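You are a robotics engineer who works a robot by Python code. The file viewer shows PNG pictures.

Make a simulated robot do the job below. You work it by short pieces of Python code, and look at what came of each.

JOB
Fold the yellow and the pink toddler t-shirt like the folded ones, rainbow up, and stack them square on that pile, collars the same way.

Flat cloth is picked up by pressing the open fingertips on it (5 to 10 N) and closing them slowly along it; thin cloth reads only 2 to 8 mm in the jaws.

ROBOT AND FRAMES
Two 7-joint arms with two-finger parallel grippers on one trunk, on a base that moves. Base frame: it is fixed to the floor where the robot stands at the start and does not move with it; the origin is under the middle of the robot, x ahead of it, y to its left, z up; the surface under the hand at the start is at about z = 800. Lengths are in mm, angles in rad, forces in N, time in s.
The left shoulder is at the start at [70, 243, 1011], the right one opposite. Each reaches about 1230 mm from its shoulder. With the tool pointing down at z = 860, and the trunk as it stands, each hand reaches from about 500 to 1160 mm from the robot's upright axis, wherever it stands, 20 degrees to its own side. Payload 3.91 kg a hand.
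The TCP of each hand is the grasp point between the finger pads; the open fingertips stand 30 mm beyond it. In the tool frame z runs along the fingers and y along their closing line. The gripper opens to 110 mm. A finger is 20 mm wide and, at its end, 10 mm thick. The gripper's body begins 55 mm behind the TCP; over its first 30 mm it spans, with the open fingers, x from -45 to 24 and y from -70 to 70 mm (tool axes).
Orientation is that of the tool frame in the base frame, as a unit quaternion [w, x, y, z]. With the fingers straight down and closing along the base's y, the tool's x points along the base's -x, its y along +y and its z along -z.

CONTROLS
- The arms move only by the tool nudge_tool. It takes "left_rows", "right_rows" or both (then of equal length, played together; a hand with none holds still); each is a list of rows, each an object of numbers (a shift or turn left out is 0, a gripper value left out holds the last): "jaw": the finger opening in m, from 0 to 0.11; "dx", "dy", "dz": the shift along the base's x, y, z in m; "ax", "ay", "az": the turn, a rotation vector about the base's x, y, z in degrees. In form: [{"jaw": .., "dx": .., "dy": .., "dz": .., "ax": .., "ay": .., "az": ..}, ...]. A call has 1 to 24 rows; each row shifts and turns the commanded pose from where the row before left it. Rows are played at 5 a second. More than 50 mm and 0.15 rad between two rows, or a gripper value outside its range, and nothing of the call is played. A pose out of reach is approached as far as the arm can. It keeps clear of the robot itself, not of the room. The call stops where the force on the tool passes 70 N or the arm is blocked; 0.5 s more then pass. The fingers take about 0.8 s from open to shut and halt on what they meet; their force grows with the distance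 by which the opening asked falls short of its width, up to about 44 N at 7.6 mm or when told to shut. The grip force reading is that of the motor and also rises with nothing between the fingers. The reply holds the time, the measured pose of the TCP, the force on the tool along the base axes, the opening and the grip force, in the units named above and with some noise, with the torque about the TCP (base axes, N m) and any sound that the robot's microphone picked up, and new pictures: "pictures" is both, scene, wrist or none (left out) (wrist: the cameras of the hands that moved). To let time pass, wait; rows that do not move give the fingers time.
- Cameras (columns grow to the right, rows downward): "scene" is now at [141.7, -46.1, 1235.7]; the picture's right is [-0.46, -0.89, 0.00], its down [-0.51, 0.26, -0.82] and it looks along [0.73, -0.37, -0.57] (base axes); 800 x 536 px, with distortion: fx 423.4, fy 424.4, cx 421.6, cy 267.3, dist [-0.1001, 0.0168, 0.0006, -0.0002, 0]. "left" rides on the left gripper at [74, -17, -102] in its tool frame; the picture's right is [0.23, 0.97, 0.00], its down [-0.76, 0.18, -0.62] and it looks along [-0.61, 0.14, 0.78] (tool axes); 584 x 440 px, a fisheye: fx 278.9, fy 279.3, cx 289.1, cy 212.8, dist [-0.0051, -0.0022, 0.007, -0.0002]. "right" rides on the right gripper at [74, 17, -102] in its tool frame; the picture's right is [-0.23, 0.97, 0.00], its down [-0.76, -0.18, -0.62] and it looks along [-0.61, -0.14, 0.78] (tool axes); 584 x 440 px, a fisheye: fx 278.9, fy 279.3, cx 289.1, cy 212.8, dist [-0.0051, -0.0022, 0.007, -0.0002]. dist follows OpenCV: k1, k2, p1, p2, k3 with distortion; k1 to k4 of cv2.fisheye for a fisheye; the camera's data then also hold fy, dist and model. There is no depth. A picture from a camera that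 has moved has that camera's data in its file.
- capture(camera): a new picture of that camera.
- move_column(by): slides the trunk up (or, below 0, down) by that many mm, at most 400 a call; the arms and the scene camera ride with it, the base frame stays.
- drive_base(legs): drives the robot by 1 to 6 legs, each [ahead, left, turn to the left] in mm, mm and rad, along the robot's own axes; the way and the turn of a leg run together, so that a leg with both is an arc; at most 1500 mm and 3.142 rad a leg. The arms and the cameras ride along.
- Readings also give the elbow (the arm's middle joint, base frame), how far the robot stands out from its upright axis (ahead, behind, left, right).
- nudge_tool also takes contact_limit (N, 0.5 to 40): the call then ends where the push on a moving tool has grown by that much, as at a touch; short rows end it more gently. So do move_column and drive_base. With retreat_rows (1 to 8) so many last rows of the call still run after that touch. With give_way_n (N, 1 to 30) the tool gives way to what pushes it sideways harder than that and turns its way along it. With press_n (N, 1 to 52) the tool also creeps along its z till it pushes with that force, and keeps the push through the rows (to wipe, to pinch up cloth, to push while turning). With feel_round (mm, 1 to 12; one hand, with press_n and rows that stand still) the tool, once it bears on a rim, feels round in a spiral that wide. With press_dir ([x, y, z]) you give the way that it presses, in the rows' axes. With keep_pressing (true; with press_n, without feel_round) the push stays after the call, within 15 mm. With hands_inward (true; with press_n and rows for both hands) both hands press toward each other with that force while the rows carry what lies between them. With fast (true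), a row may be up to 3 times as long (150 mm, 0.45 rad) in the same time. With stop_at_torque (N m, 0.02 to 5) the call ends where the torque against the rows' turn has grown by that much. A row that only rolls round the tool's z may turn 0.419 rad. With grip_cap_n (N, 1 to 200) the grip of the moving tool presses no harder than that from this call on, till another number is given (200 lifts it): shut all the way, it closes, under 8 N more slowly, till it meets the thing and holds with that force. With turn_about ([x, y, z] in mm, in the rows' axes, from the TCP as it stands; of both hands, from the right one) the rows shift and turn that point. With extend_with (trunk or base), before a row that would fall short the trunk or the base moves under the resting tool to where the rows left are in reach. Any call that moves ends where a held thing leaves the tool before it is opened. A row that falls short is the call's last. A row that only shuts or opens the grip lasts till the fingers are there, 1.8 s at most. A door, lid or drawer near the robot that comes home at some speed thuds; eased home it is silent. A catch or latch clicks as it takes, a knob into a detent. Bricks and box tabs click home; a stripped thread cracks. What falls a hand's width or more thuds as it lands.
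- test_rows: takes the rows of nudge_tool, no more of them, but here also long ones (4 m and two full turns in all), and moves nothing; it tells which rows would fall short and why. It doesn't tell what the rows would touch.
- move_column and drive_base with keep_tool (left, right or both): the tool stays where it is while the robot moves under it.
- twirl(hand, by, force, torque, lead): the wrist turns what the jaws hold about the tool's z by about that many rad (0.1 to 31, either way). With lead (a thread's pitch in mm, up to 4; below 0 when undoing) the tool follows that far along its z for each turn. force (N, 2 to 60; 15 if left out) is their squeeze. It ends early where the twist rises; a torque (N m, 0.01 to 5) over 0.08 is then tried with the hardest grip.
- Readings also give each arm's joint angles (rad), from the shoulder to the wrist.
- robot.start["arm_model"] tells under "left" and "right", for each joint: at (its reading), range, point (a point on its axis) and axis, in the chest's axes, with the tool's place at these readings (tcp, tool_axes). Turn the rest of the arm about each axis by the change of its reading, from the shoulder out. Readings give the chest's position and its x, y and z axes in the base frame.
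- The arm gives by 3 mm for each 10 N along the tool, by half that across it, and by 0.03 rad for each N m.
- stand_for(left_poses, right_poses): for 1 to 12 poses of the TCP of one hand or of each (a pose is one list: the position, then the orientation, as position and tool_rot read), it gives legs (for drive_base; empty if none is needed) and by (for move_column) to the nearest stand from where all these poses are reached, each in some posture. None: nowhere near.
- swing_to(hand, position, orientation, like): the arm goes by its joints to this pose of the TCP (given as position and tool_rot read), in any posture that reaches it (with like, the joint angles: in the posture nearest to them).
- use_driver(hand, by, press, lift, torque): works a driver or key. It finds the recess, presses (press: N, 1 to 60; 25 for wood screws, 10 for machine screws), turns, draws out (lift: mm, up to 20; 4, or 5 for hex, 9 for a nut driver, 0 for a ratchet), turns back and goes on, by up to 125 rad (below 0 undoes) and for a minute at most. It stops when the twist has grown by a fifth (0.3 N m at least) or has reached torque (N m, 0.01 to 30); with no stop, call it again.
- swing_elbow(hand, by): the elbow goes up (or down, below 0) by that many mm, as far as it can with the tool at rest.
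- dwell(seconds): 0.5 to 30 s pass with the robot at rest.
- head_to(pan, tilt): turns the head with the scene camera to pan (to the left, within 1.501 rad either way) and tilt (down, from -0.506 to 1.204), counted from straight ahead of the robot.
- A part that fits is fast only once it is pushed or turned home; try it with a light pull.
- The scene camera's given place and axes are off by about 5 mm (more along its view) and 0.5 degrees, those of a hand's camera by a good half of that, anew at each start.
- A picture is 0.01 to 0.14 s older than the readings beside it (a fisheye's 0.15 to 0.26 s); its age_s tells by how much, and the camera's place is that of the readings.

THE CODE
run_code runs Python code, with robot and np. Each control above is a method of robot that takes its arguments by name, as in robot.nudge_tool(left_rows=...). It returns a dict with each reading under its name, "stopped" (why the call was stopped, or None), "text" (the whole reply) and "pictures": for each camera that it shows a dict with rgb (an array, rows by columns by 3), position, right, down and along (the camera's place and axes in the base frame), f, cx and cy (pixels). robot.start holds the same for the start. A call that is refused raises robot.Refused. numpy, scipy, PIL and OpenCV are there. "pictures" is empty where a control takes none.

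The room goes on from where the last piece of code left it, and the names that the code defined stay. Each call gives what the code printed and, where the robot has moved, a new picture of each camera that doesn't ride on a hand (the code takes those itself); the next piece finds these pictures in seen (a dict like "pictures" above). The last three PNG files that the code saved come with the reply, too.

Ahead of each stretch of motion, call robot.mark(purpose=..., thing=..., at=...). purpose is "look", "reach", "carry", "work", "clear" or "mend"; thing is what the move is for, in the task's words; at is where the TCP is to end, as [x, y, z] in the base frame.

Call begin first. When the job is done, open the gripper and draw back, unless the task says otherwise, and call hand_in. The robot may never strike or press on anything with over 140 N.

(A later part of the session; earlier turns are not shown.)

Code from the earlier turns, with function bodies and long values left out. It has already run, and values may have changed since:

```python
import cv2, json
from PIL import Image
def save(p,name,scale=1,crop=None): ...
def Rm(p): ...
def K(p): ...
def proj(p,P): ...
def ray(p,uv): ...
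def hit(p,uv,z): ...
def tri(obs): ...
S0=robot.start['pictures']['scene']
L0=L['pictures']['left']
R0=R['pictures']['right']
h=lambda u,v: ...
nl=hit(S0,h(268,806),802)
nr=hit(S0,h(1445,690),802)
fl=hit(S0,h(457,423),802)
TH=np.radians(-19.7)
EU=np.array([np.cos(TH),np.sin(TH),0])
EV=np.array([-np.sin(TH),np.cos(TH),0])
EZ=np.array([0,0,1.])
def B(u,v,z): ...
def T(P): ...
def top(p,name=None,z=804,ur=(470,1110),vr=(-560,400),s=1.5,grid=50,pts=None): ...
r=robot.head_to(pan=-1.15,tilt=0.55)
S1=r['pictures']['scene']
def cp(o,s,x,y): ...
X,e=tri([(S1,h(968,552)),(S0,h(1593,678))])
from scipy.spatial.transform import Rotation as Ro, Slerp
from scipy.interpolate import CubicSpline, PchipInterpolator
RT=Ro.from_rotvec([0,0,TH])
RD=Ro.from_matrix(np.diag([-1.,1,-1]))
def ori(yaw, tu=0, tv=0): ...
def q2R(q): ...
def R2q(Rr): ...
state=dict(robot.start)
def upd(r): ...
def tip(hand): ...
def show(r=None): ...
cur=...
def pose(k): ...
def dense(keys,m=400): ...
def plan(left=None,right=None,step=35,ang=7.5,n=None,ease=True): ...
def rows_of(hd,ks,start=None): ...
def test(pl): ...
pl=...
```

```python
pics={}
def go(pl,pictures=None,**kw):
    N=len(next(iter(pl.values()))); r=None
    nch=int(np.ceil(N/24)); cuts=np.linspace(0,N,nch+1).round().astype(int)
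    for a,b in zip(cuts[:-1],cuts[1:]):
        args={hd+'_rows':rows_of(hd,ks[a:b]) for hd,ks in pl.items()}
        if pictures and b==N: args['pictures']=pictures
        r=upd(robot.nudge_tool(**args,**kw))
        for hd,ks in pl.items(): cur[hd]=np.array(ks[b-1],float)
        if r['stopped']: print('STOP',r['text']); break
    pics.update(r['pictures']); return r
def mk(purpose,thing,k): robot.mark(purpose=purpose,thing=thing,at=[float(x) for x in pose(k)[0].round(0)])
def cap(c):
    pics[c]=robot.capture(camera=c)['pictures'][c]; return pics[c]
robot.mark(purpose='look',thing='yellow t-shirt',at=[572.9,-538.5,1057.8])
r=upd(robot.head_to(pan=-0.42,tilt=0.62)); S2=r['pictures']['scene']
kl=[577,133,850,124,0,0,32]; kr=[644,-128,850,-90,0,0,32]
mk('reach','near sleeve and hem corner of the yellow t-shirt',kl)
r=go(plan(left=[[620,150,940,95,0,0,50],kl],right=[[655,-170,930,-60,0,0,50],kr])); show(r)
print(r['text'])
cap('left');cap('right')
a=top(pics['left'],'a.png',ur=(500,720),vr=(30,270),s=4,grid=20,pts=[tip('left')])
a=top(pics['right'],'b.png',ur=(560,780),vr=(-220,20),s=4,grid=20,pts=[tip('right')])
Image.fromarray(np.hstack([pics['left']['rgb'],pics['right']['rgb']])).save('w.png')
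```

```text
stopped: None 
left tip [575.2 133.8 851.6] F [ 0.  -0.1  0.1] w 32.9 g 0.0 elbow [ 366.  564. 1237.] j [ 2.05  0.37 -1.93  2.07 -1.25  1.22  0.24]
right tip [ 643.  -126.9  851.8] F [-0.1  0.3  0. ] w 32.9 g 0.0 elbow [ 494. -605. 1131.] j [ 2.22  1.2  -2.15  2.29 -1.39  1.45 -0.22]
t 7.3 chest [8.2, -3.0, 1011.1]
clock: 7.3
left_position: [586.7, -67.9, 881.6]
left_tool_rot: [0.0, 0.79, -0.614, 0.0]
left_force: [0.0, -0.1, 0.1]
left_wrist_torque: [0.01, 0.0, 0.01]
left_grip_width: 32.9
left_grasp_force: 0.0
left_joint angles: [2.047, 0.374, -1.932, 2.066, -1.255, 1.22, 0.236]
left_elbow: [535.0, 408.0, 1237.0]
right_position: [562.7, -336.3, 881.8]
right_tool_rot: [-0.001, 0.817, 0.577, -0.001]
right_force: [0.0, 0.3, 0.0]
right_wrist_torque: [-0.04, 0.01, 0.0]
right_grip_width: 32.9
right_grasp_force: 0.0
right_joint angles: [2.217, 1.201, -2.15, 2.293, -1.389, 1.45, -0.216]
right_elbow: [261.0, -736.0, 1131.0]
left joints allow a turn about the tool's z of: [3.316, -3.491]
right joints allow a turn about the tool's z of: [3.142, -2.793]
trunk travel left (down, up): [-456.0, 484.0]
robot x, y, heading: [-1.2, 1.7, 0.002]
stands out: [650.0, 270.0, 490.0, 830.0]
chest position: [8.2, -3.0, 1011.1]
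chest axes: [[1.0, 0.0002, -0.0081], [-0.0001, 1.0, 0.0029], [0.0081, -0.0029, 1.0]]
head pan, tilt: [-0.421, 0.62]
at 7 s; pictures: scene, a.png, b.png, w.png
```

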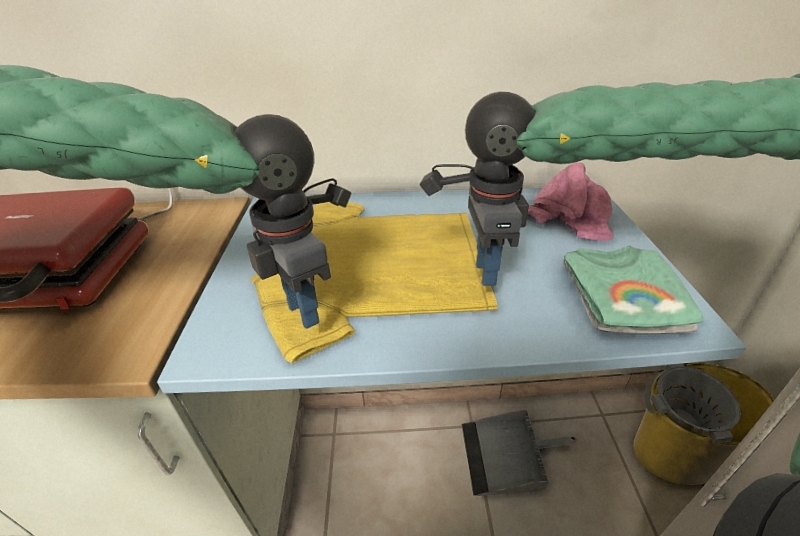

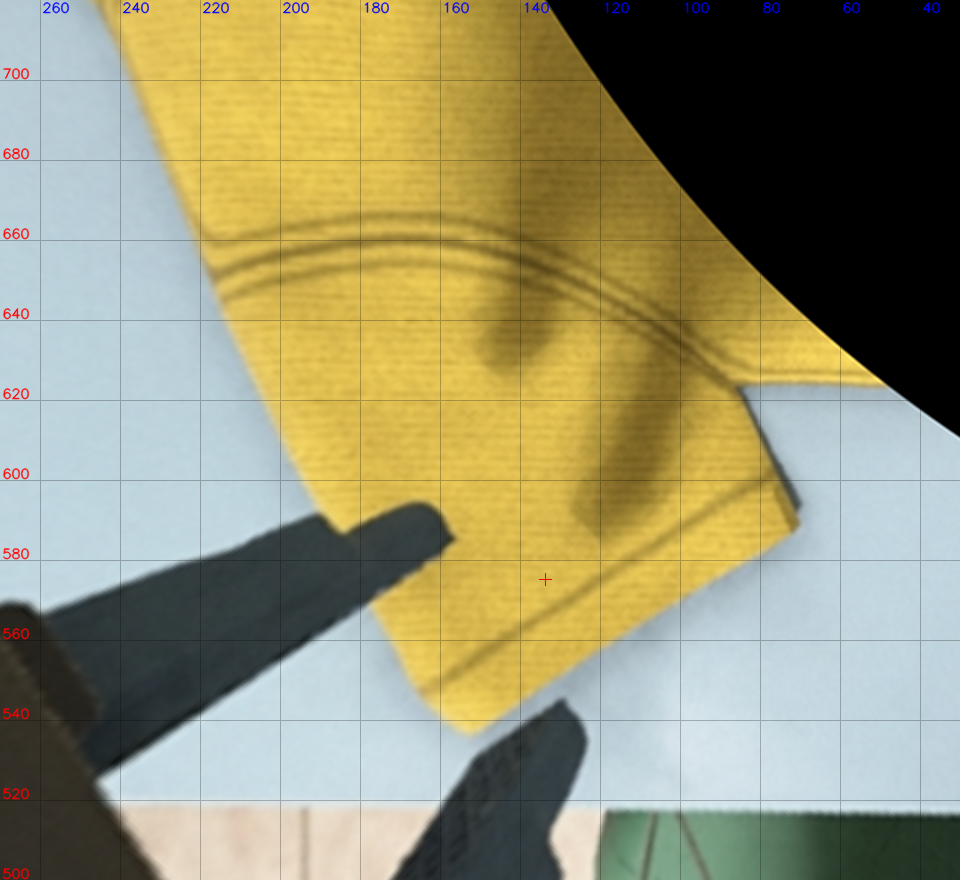

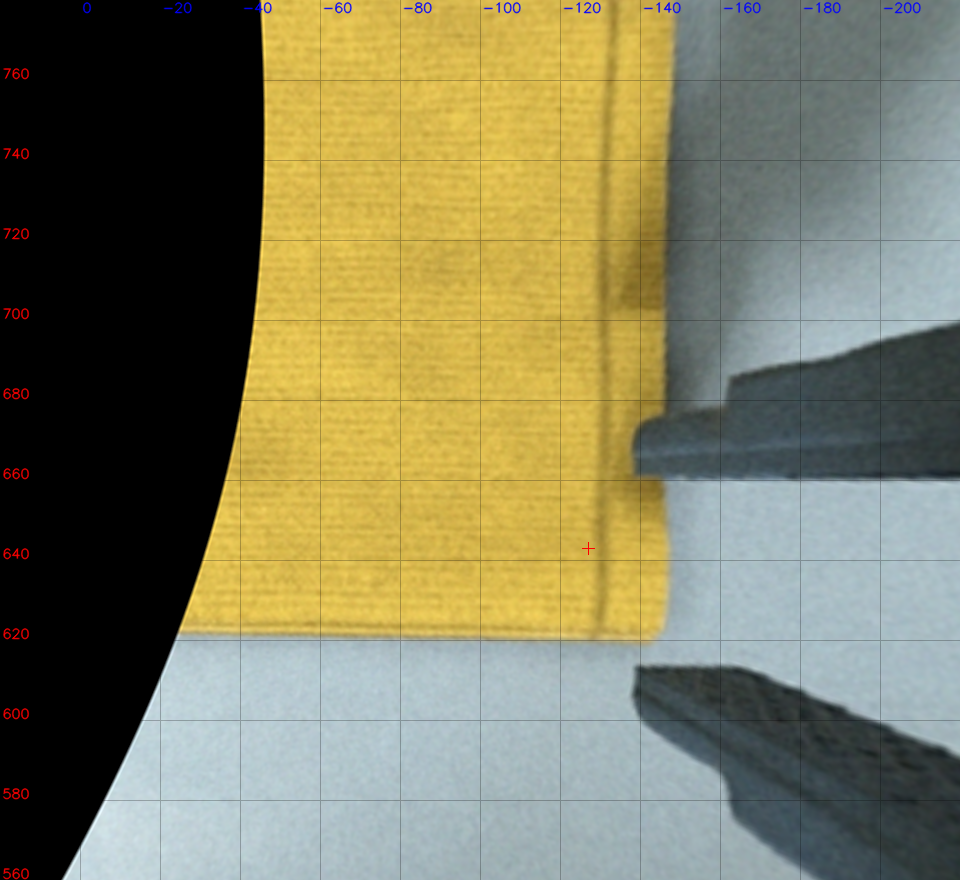

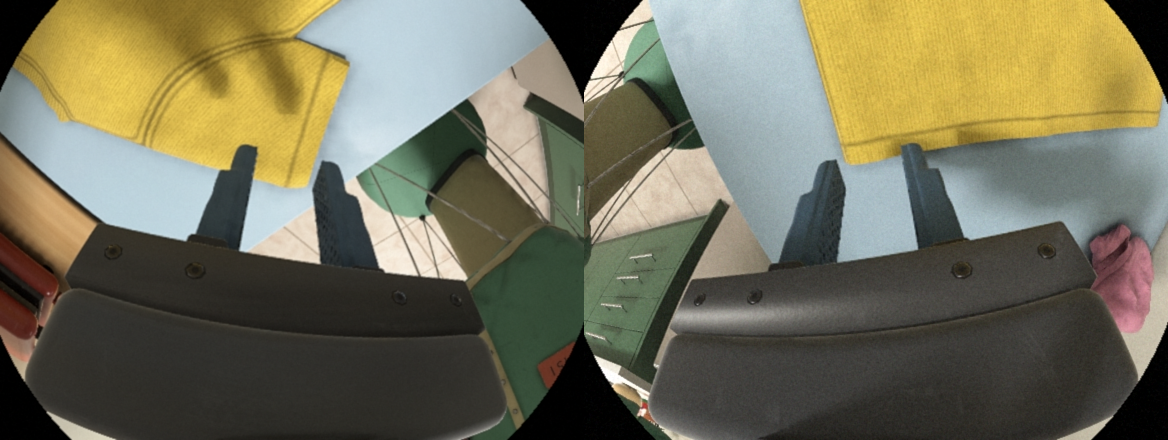

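```python
def sync(hd):
    t=tip(hd); cur[hd][:3]=t
def wr(name='w.png',s=1.3):
    a=np.hstack([cap('left')['rgb'],cap('right')['rgb']]); save(a,name,s)
kl=[577,133,812,124,0,0,32]; kr=[642,-132,812,-90,0,0,32]
mk('reach','near sleeve and hem corner of the yellow t-shirt',[577,133,803,124,0,0,32])
r=go(plan(left=[kl],right=[kr],step=25)); show(r)
z=[dict(jaw=.032)]*2
r=upd(robot.nudge_tool(left_rows=z,right_rows=z,press_n=7)); show(r); print(r['text'])
wr()
```

```text
stopped: None 
left tip [575.2 133.4 813.1] F [ 0.2 -0.   0.3] w 32.9 g 0.1 elbow [ 377.  560. 1221.] j [ 2.02  0.36 -1.97  2.07 -1.31  1.18  0.26]
right tip [ 640.4 -131.3  813.5] F [ 0.1  0.5 -0.4] w 32.9 g 0.1 elbow [ 496. -607. 1111.] j [ 2.15  1.22 -2.15  2.31 -1.46  1.42 -0.21]
t 8.2 chest [8.5, -3.4, 1009.6]
stopped: None 
left tip [575.9 133.8 808.8] F [ 0.1 -0.2 -0.1] w 32.9 g 0.0 elbow [ 379.  559. 1218.] j [ 2.01  0.36 -1.98  2.07 -1.31  1.17  0.26]
right tip [ 641.7 -130.5  809.5] F [0.3 0.2 0. ] w 32.9 g 0.1 elbow [ 498. -607. 1110.] j [ 2.14  1.22 -2.15  2.31 -1.46  1.41 -0.21]
t 9.0 chest [8.5, -3.1, 1009.6]
clock: 9.0
left_position: [587.3, -68.2, 838.8]
left_tool_rot: [0.0, 0.79, -0.614, 0.0]
left_force: [0.0, -0.2, -0.1]
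left_mean force: [0.07, -0.04, 0.16]
left_wrist_torque: [0.04, 0.01, 0.01]
left_grip_width: 32.9
left_grasp_force: 0.0
left_joint angles: [2.011, 0.356, -1.977, 2.072, -1.312, 1.173, 0.258]
left_elbow: [545.0, 399.0, 1218.0]
right_position: [560.2, -339.2, 839.5]
right_tool_rot: [-0.001, 0.816, 0.578, -0.001]
right_force: [0.4, 0.1, 0.0]
right_mean force: [0.32, 0.25, -0.17]
right_wrist_torque: [-0.02, 0.05, 0.0]
right_grip_width: 32.9
right_grasp_force: 0.1
right_joint angles: [2.142, 1.215, -2.155, 2.306, -1.463, 1.412, -0.206]
right_elbow: [264.0, -739.0, 1110.0]
left joints allow a turn about the tool's z of: [3.316, -3.316]
right joints allow a turn about the tool's z of: [3.142, -2.793]
trunk travel left (down, up): [-456.0, 484.0]
robot x, y, heading: [-1.2, 1.7, 0.002]
stands out: [660.0, 270.0, 480.0, 830.0]
chest position: [8.5, -3.1, 1009.6]
chest axes: [[1.0, 0.0001, -0.0084], [-0.0001, 1.0, 0.0031], [0.0084, -0.0031, 1.0]]
head pan, tilt: [-0.421, 0.62]
at 9 s; pictures: scene, w.png
```

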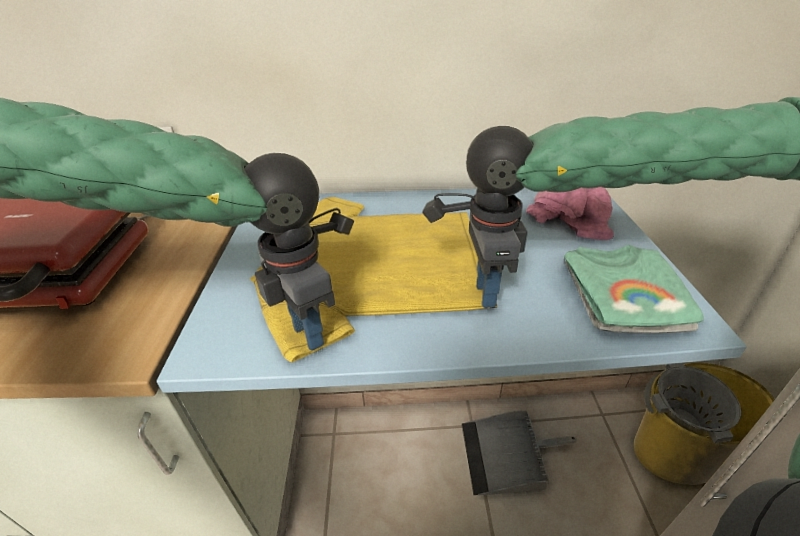

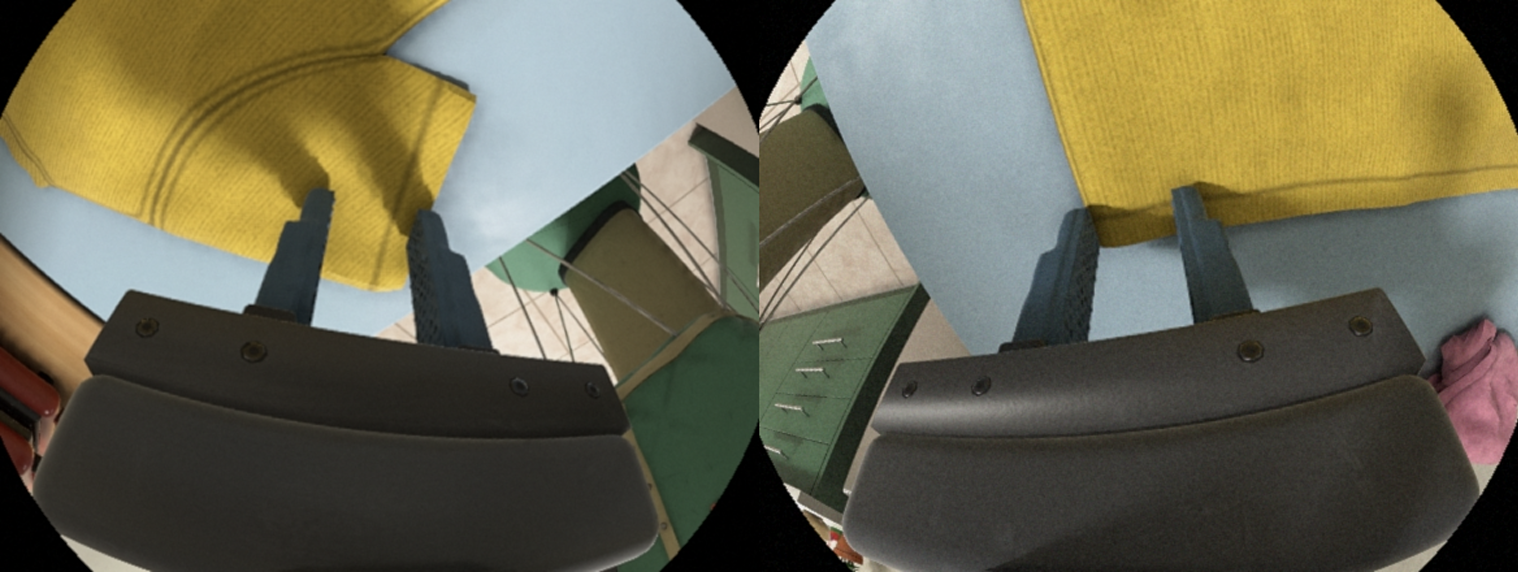

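```python
z=[dict(jaw=.032)]*7
r=upd(robot.nudge_tool(left_rows=z,right_rows=z,press_n=7)); show(r); print(r['text'][:400])
wr()
```

```text
stopped: None 
left tip [575.5 133.8 802.8] F [-0.  -1.4  6.4] w 32.0 g 0.0 elbow [ 381.  560. 1214.] j [ 2.    0.35 -1.98  2.07 -1.32  1.17  0.26]
right tip [ 641.4 -130.7  802.2] F [-1.1  0.6  8.7] w 31.7 g 0.1 elbow [ 499. -606. 1107.] j [ 2.13  1.22 -2.16  2.31 -1.48  1.4  -0.2 ]
t 10.5 chest [7.2, -2.7, 1009.8]
clock: 10.5
left_position: [587.0, -68.0, 832.8]
left_tool_rot: [0.001, 0.79, -0.614, -0.001]
left_force: [-0.5, -1.3, 6.4]
left_mean force: [0.02, -0.13, 3.99]
left_wrist_torque: [-0.01, 0.06, 0.01]
left_grip_width: 32.0
left_grasp_force: 0.0
left_joint angles: [2.002, 0.354, -1.983, 2.07, -1.319, 1.168, 0.26]
left_elbow: [548.0, 399.0, 1214.0]
right_position: [559.8, -339.3, 832.2]
right_tool_ro
at 11 s; pictures: scene, w.png
```

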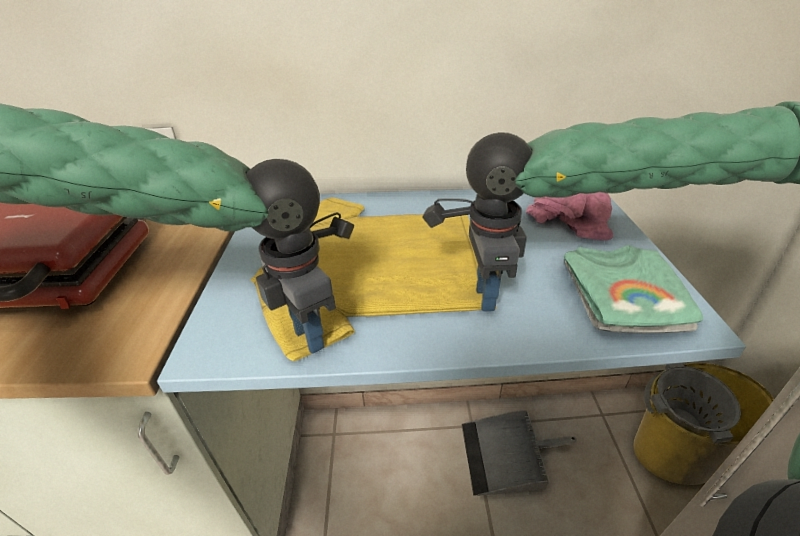

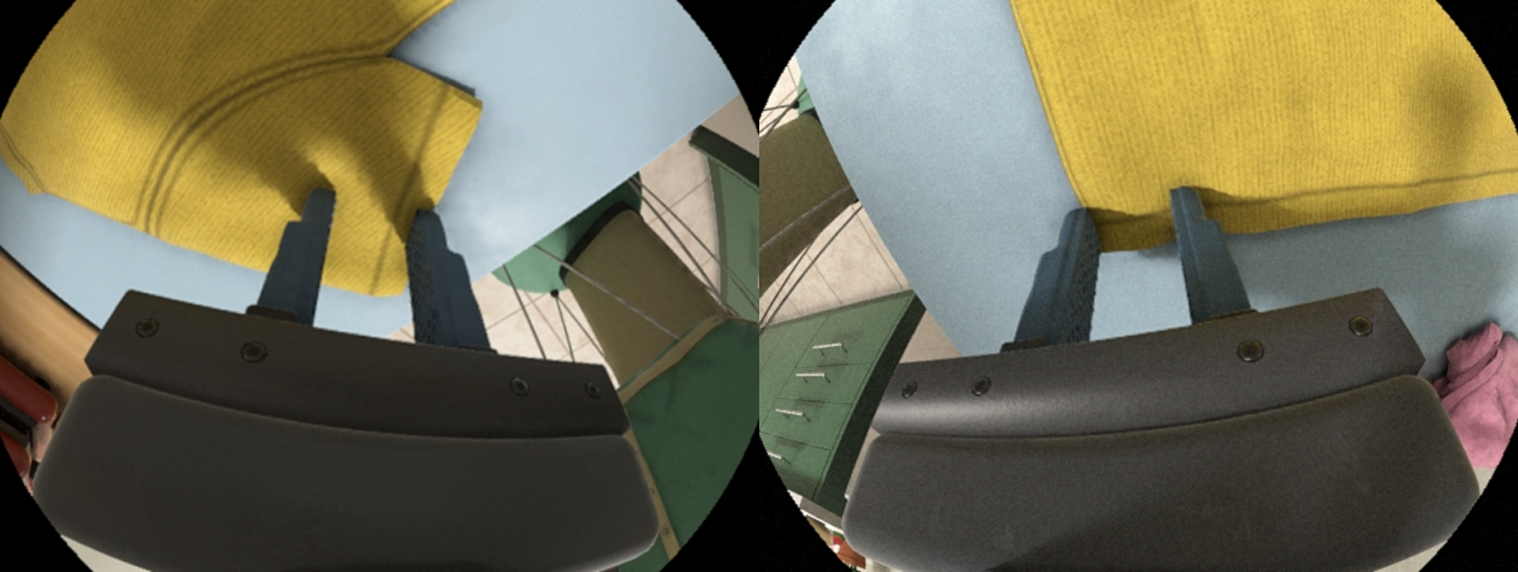

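```python
def close(hands,inward=None,press=7,stepw=4,pre=0):
    # inward: hand -> (du,dv) total shift of the hand while the fingers shut
    n=max(int(np.ceil(cur[hd][6]/stepw)) for hd in hands); args={}
    for hd in hands:
        w0=cur[hd][6]; d=B(*((inward or {}).get(hd,(0,0))),0)/1000/n
        args[hd+'_rows']=[dict(jaw=float(w0/1000))]*pre+[dict(jaw=float(w0*(1-(i+1)/n)/1000),dx=float(d[0]),dy=float(d[1])) for i in range(n)]+[dict(jaw=0.)]*2
    r=upd(robot.nudge_tool(**args,press_n=press))
    for hd in hands: sync(hd); cur[hd][6]=0
    return r
mk('work','pinch the near side of the yellow t-shirt',[586,141,802,124,0,0,0])
r=close(['left','right'],dict(left=(.83*13,.555*13),right=(13,0))); show(r); wr()
```

```text
stopped: None 
left tip [586.8 141.  802.8] F [-1.3 -1.2  7.3] w 3.2 g 43.7 elbow [ 380.  563. 1210.] j [ 2.    0.36 -1.98  2.05 -1.32  1.18  0.24]
right tip [ 653.  -130.4  802.4] F [-1.3  0.6  7.4] w 3.5 g 44.0 elbow [ 502. -603. 1108.] j [ 2.12  1.21 -2.15  2.28 -1.48  1.4  -0.22]
t 12.8 chest [7.4, -2.7, 1009.7]
at 13 s; pictures: scene, w.png
```

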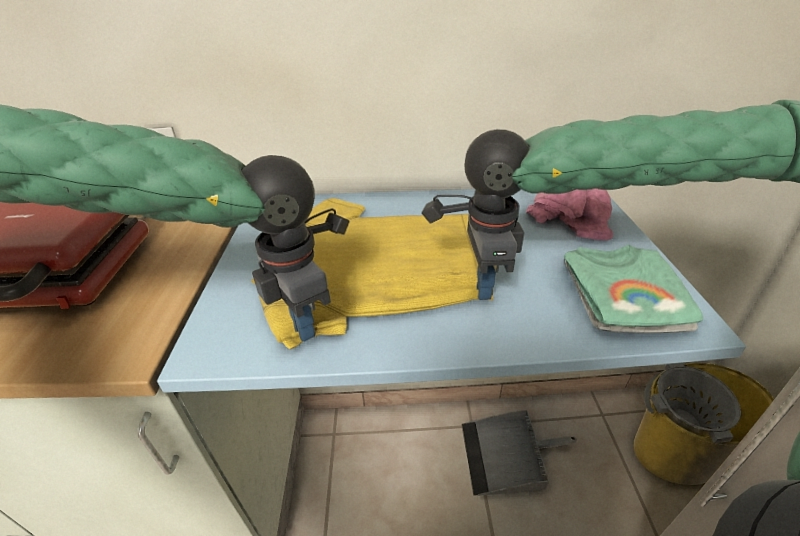

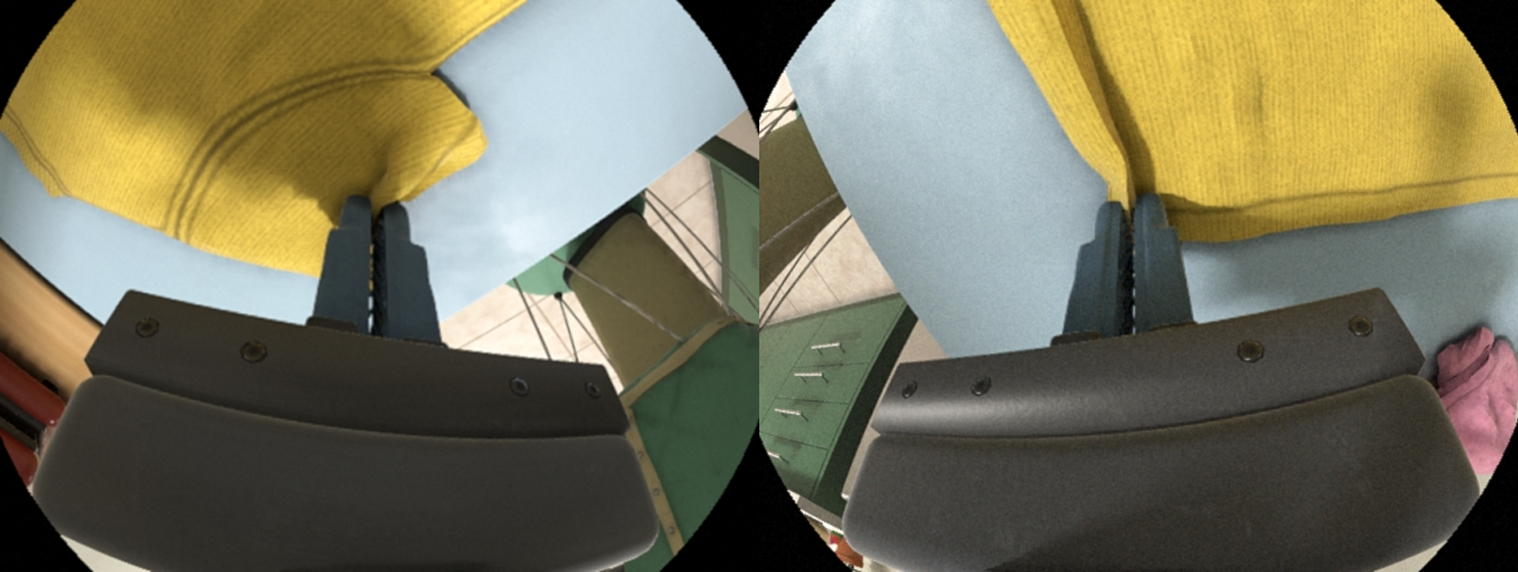

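```python
mk('work','fold the near side of the yellow t-shirt',[789,141,820,56,-33,22,0])
r=go(plan(left=[[600,141,843,120,0,0,0],[640,141,878,108,-6,0,0],[692,141,893,92,-15,3,0]],
          right=[[659,-131,821,-90,0,0,0],[673,-131,833,-90,-6,0,0],[693,-131,839,-90,-15,0,0]],step=22)); show(r); wr()
save(cap('scene'),'s.png',3,(200,170,560,400))
```

```text
stopped: None 
left tip [691.1 141.3 890.4] F [-0.3 -0.  -0.4] w 3.2 g 43.8 elbow [ 424.  513. 1189.] j [ 1.93  0.25 -1.84  1.63 -1.06  1.58 -0.59]
right tip [ 693.8 -130.6  837. ] F [-0.   0.4  0.1] w 3.5 g 44.1 elbow [ 524. -577. 1124.] j [ 2.11  1.14 -2.12  2.06 -1.17  1.52 -0.4 ]
t 15.1 chest [9.3, -3.6, 1009.9]
at 15 s; pictures: scene, w.png, s.png
```

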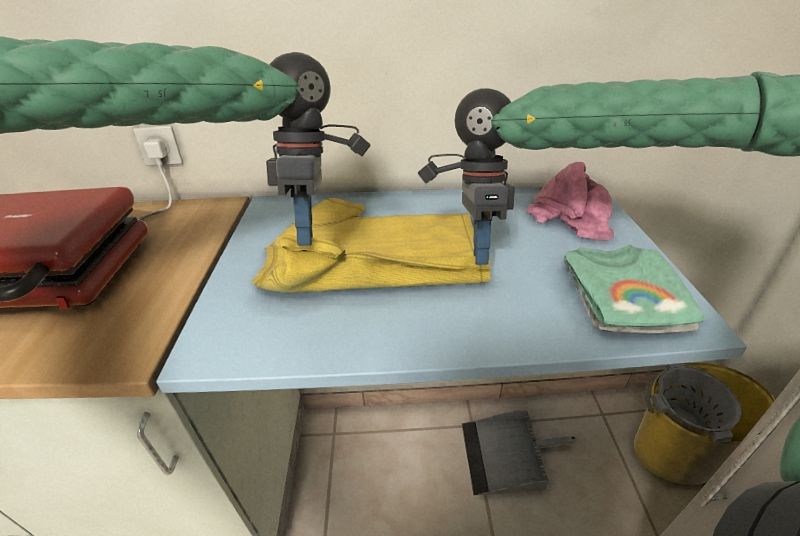

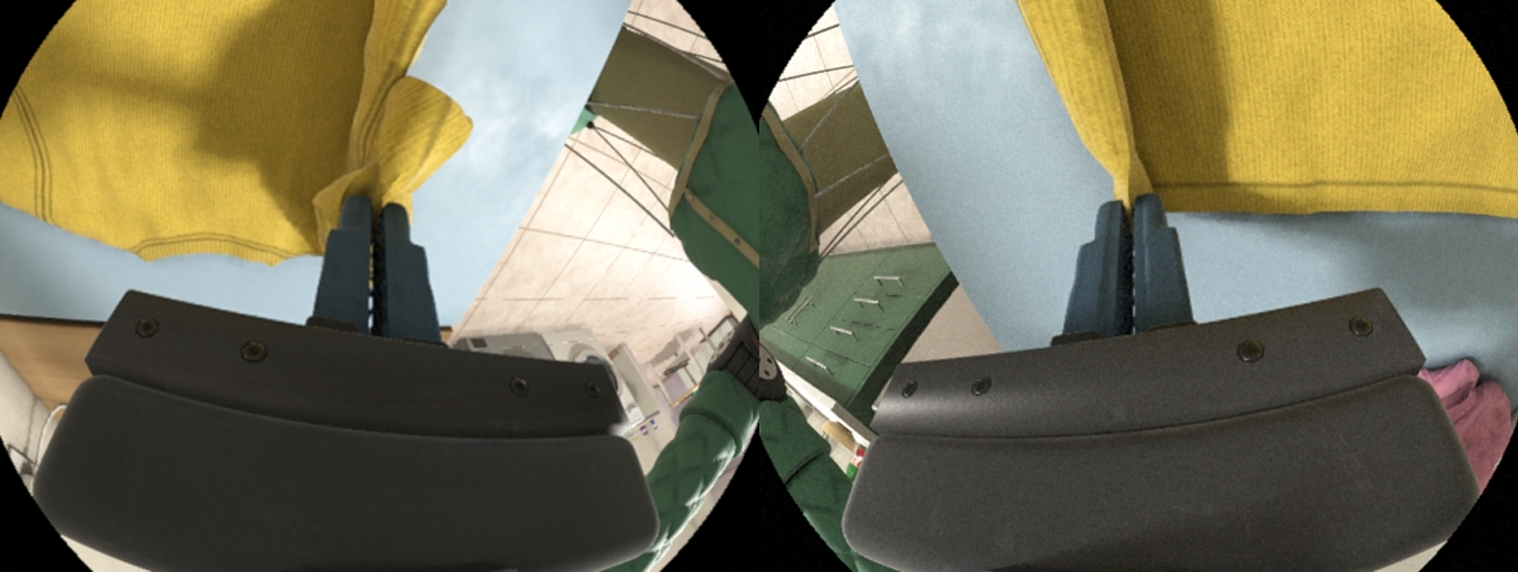

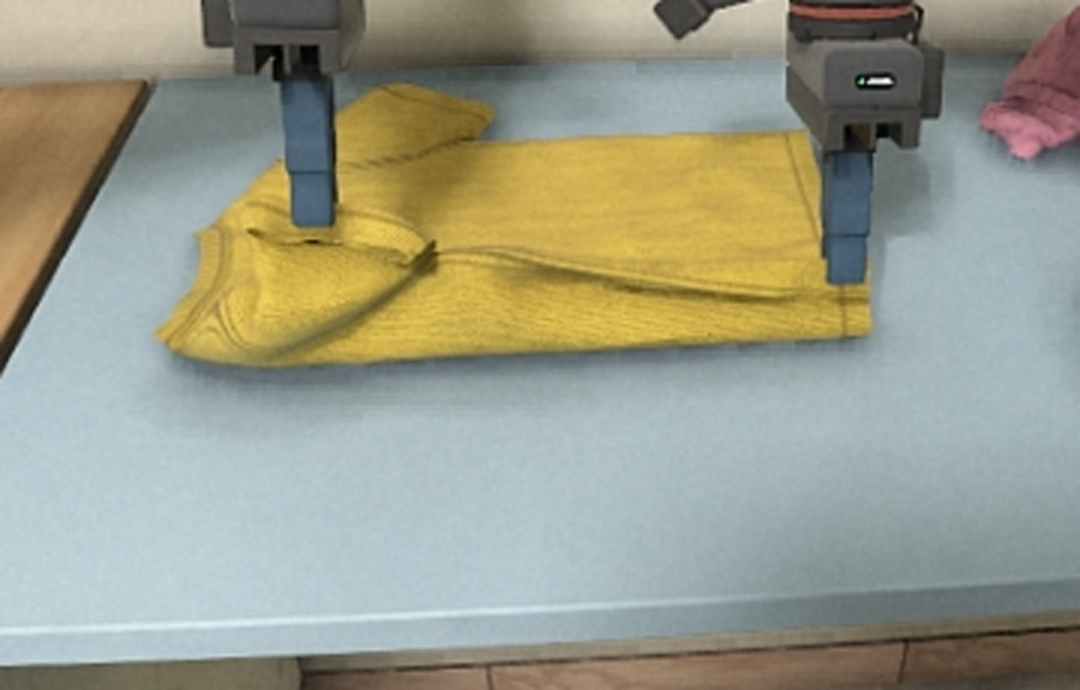

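```python
r=go(plan(left=[[745,141,875,74,-24,12,0],[778,141,845,62,-30,19,0],[790,141,820,56,-33,22,0]],
          right=[[708,-131,835,-90,-25,0,0],[720,-131,826,-90,-34,0,0],[727,-131,816,-90,-40,0,0]],step=22)); show(r); wr()
top(cap('scene'),'t.png',ur=(600,1060),vr=(-200,320),s=2.2,grid=20,z=805)
```

```text
stopped: None 
left tip [789.6 140.8 817.9] F [-1.1 -0.5 -0.3] w 3.2 g 44.3 elbow [ 504.  348. 1128.] j [ 1.82 -0.1  -2.05  1.08 -1.03  1.96 -1.46]
right tip [ 727.3 -130.5  814.3] F [-0.2  0.5  0.6] w 3.2 g 43.9 elbow [ 573. -526. 1109.] j [ 1.96  1.03 -2.12  1.78 -0.84  1.7  -0.58]
t 17.2 chest [10.7, -4.9, 1010.1]
at 17 s; pictures: scene, w.png, t.png
```

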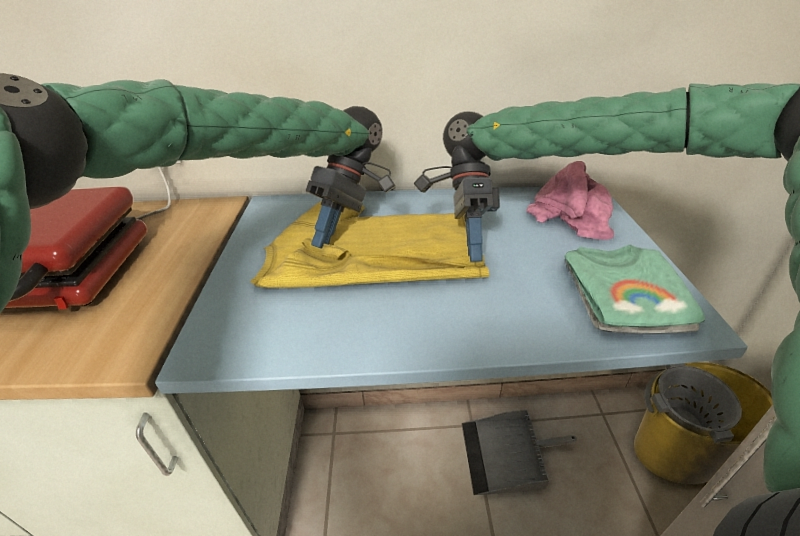

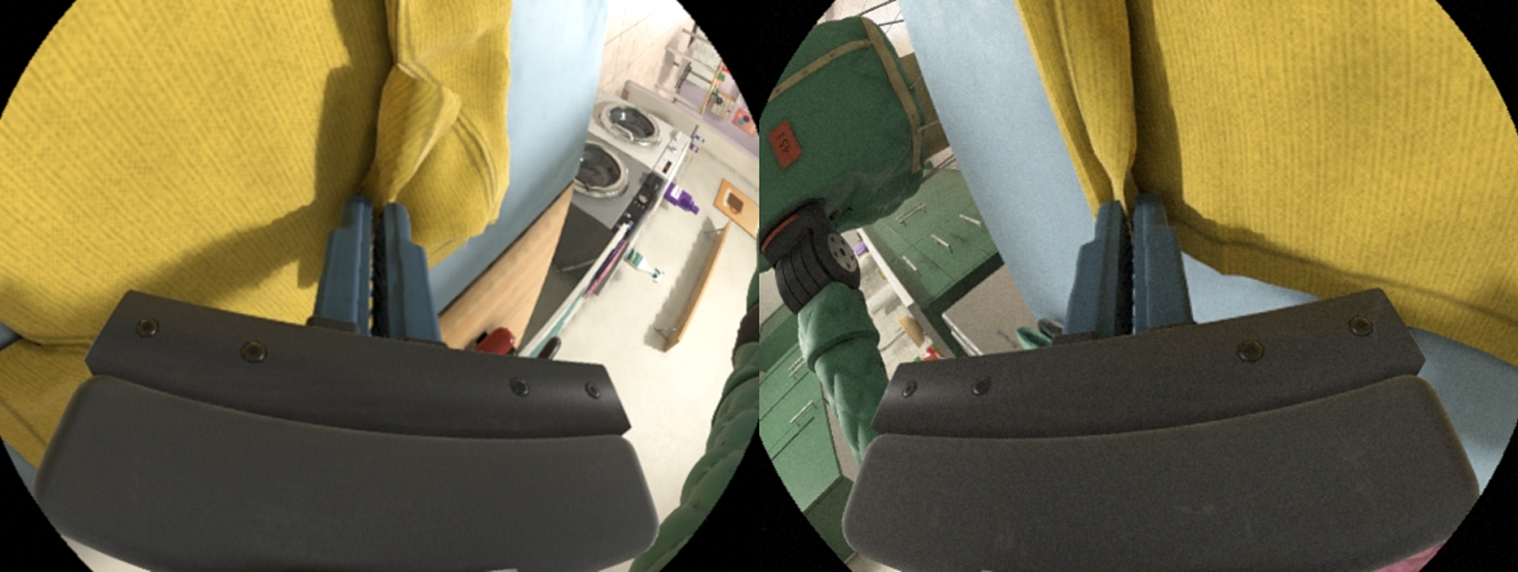

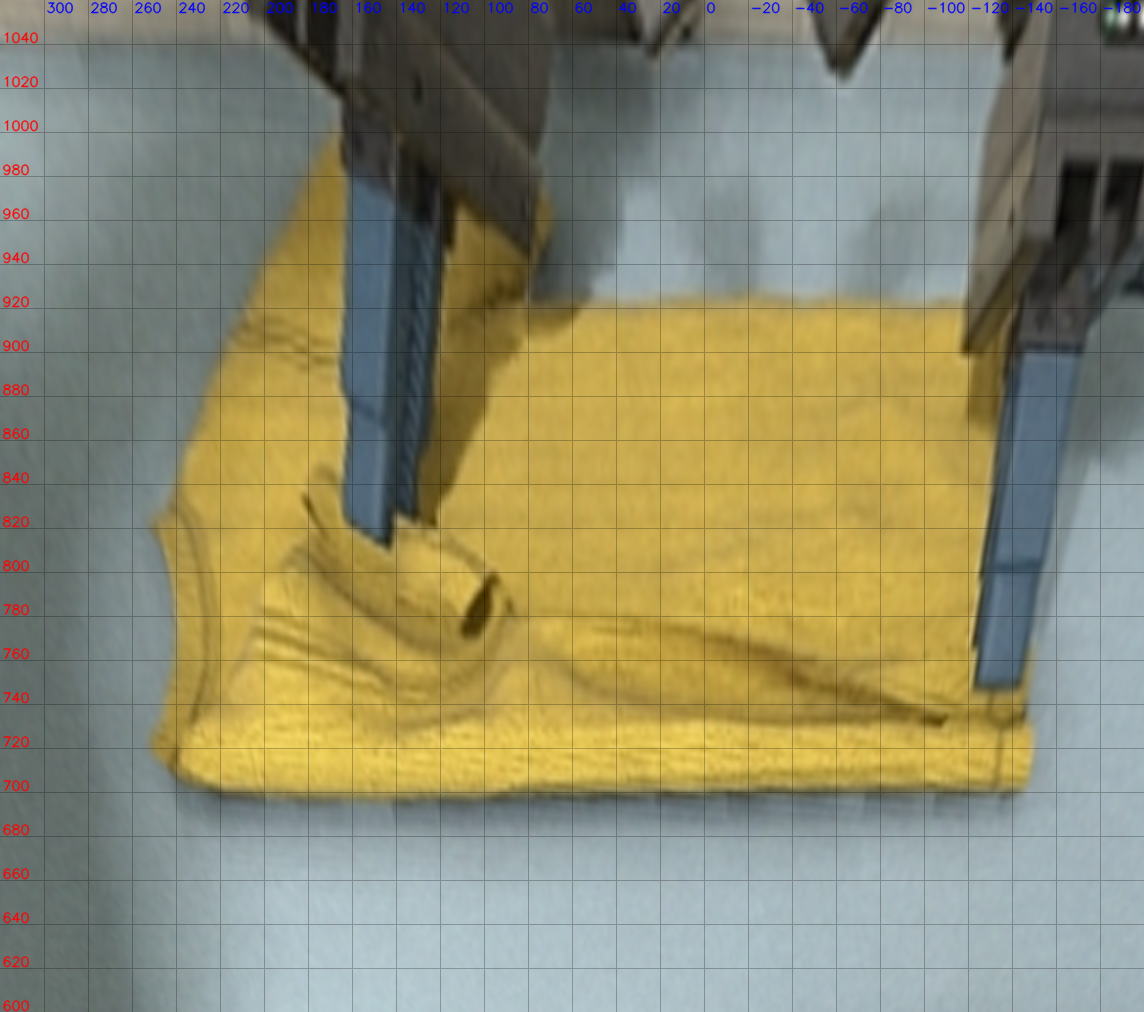

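```python
mk('clear','near side of the yellow t-shirt',[870,135,900,54,0,0,32])
pl=dict(left=np.array([[785,142,818,56,-33,22,0],[781,145,821,56,-33,22,14],[778,147,825,56,-33,22,28],[778,147,825,56,-33,22,32]]),
        right=np.array([[724,-131,814,-90,-40,0,0],[720,-131,817,-90,-40,0,14],[716,-131,822,-90,-40,0,28],[716,-131,822,-90,-40,0,32]]))
r=go(pl); show(r); wr('w0.png')
r=go(plan(left=[[810,128,845,56,-28,18,32],[870,125,900,54,0,0,32]],right=[[750,-131,840,-90,-32,0,32],[830,-131,890,-90,0,0,32]],step=28)); show(r); wr()
save(cap('scene'),'s.png',3,(200,170,560,400))
```

```text
stopped: None 
left tip [777.6 147.2 822.6] F [-0.5 -0.4 -0.5] w 32.2 g 0.1 elbow [ 498.  358. 1144.] j [ 1.86 -0.08 -2.07  1.14 -0.99  1.92 -1.45]
right tip [ 716.6 -131.2  820. ] F [0.1 0.8 0.6] w 32.2 g 0.0 elbow [ 569. -530. 1114.] j [ 1.98  1.03 -2.14  1.8  -0.83  1.7  -0.57]
t 18.4 chest [10.5, -4.7, 1009.5]
stopped: None 
left tip [870.  125.3 897.4] F [-0.   0.1 -0.2] w 32.2 g 0.1 elbow [ 465.  429. 1189.] j [ 1.93  0.07 -1.91  1.24 -1.13  1.41 -1.47]
right tip [ 830.9 -131.2  887.9] F [ 0.   0.2 -0.2] w 32.2 g 0.2 elbow [ 543. -548. 1151.] j [ 2.13  1.06 -2.09  1.86 -1.33  1.48 -0.51]
t 20.8 chest [10.3, -4.3, 1010.3]
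at 21 s; pictures: scene, w0.png, w.png, s.png
```

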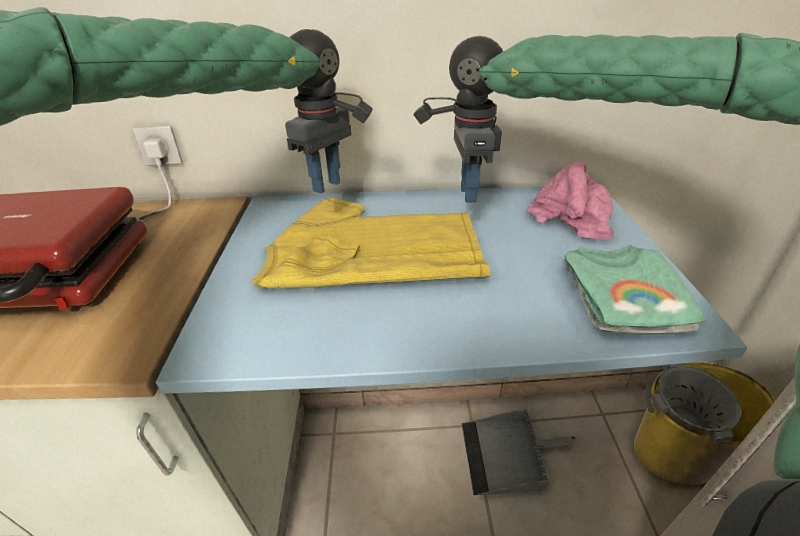

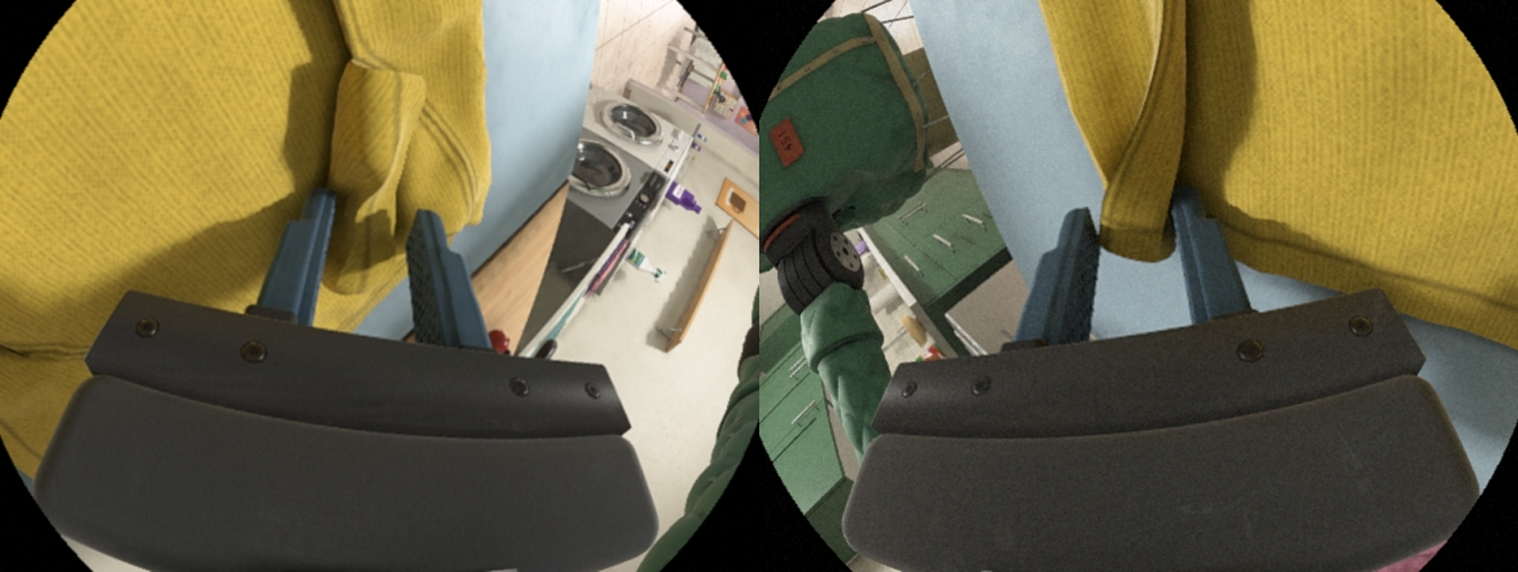

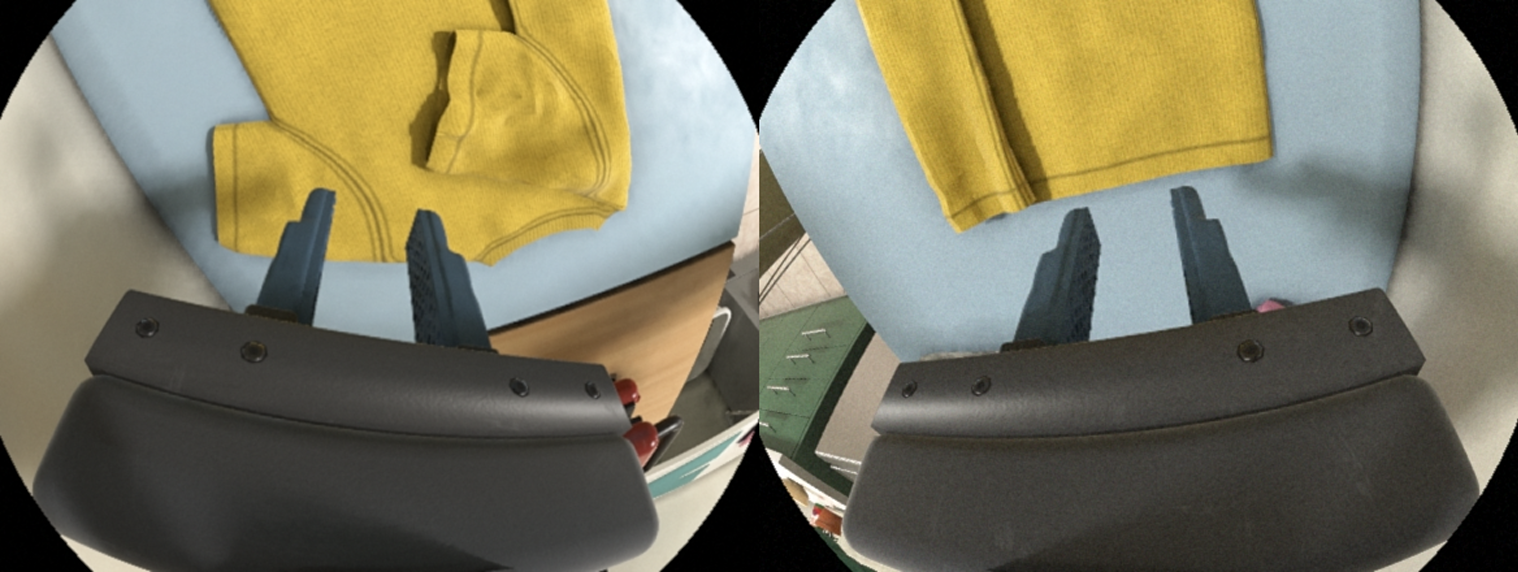

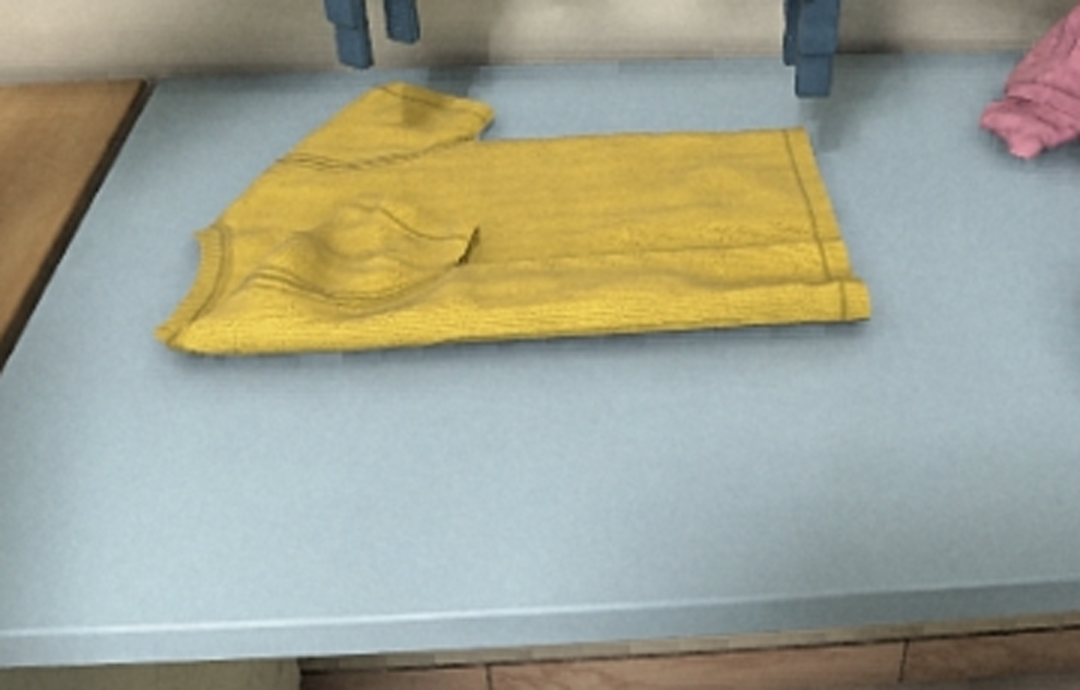

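```python
top(pics['left'],'a.png',ur=(660,1100),vr=(0,300),s=2.5,grid=20,z=805)
top(pics['right'],'b.png',ur=(660,1100),vr=(-220,80),s=2.5,grid=20,z=805)
Image.fromarray(np.hstack([np.array(Image.open('a.png')),np.array(Image.open('b.png'))])).save('ab.png')
top(R0,'c.png',z=833,ur=(600,800),vr=(-500,-220),s=3.5,grid=20)
top(pics['scene'],'t.png',ur=(600,1060),vr=(-200,320),s=2.2,grid=20,z=805)
```

```text
at 21 s; pictures: ab.png, c.png, t.png
```

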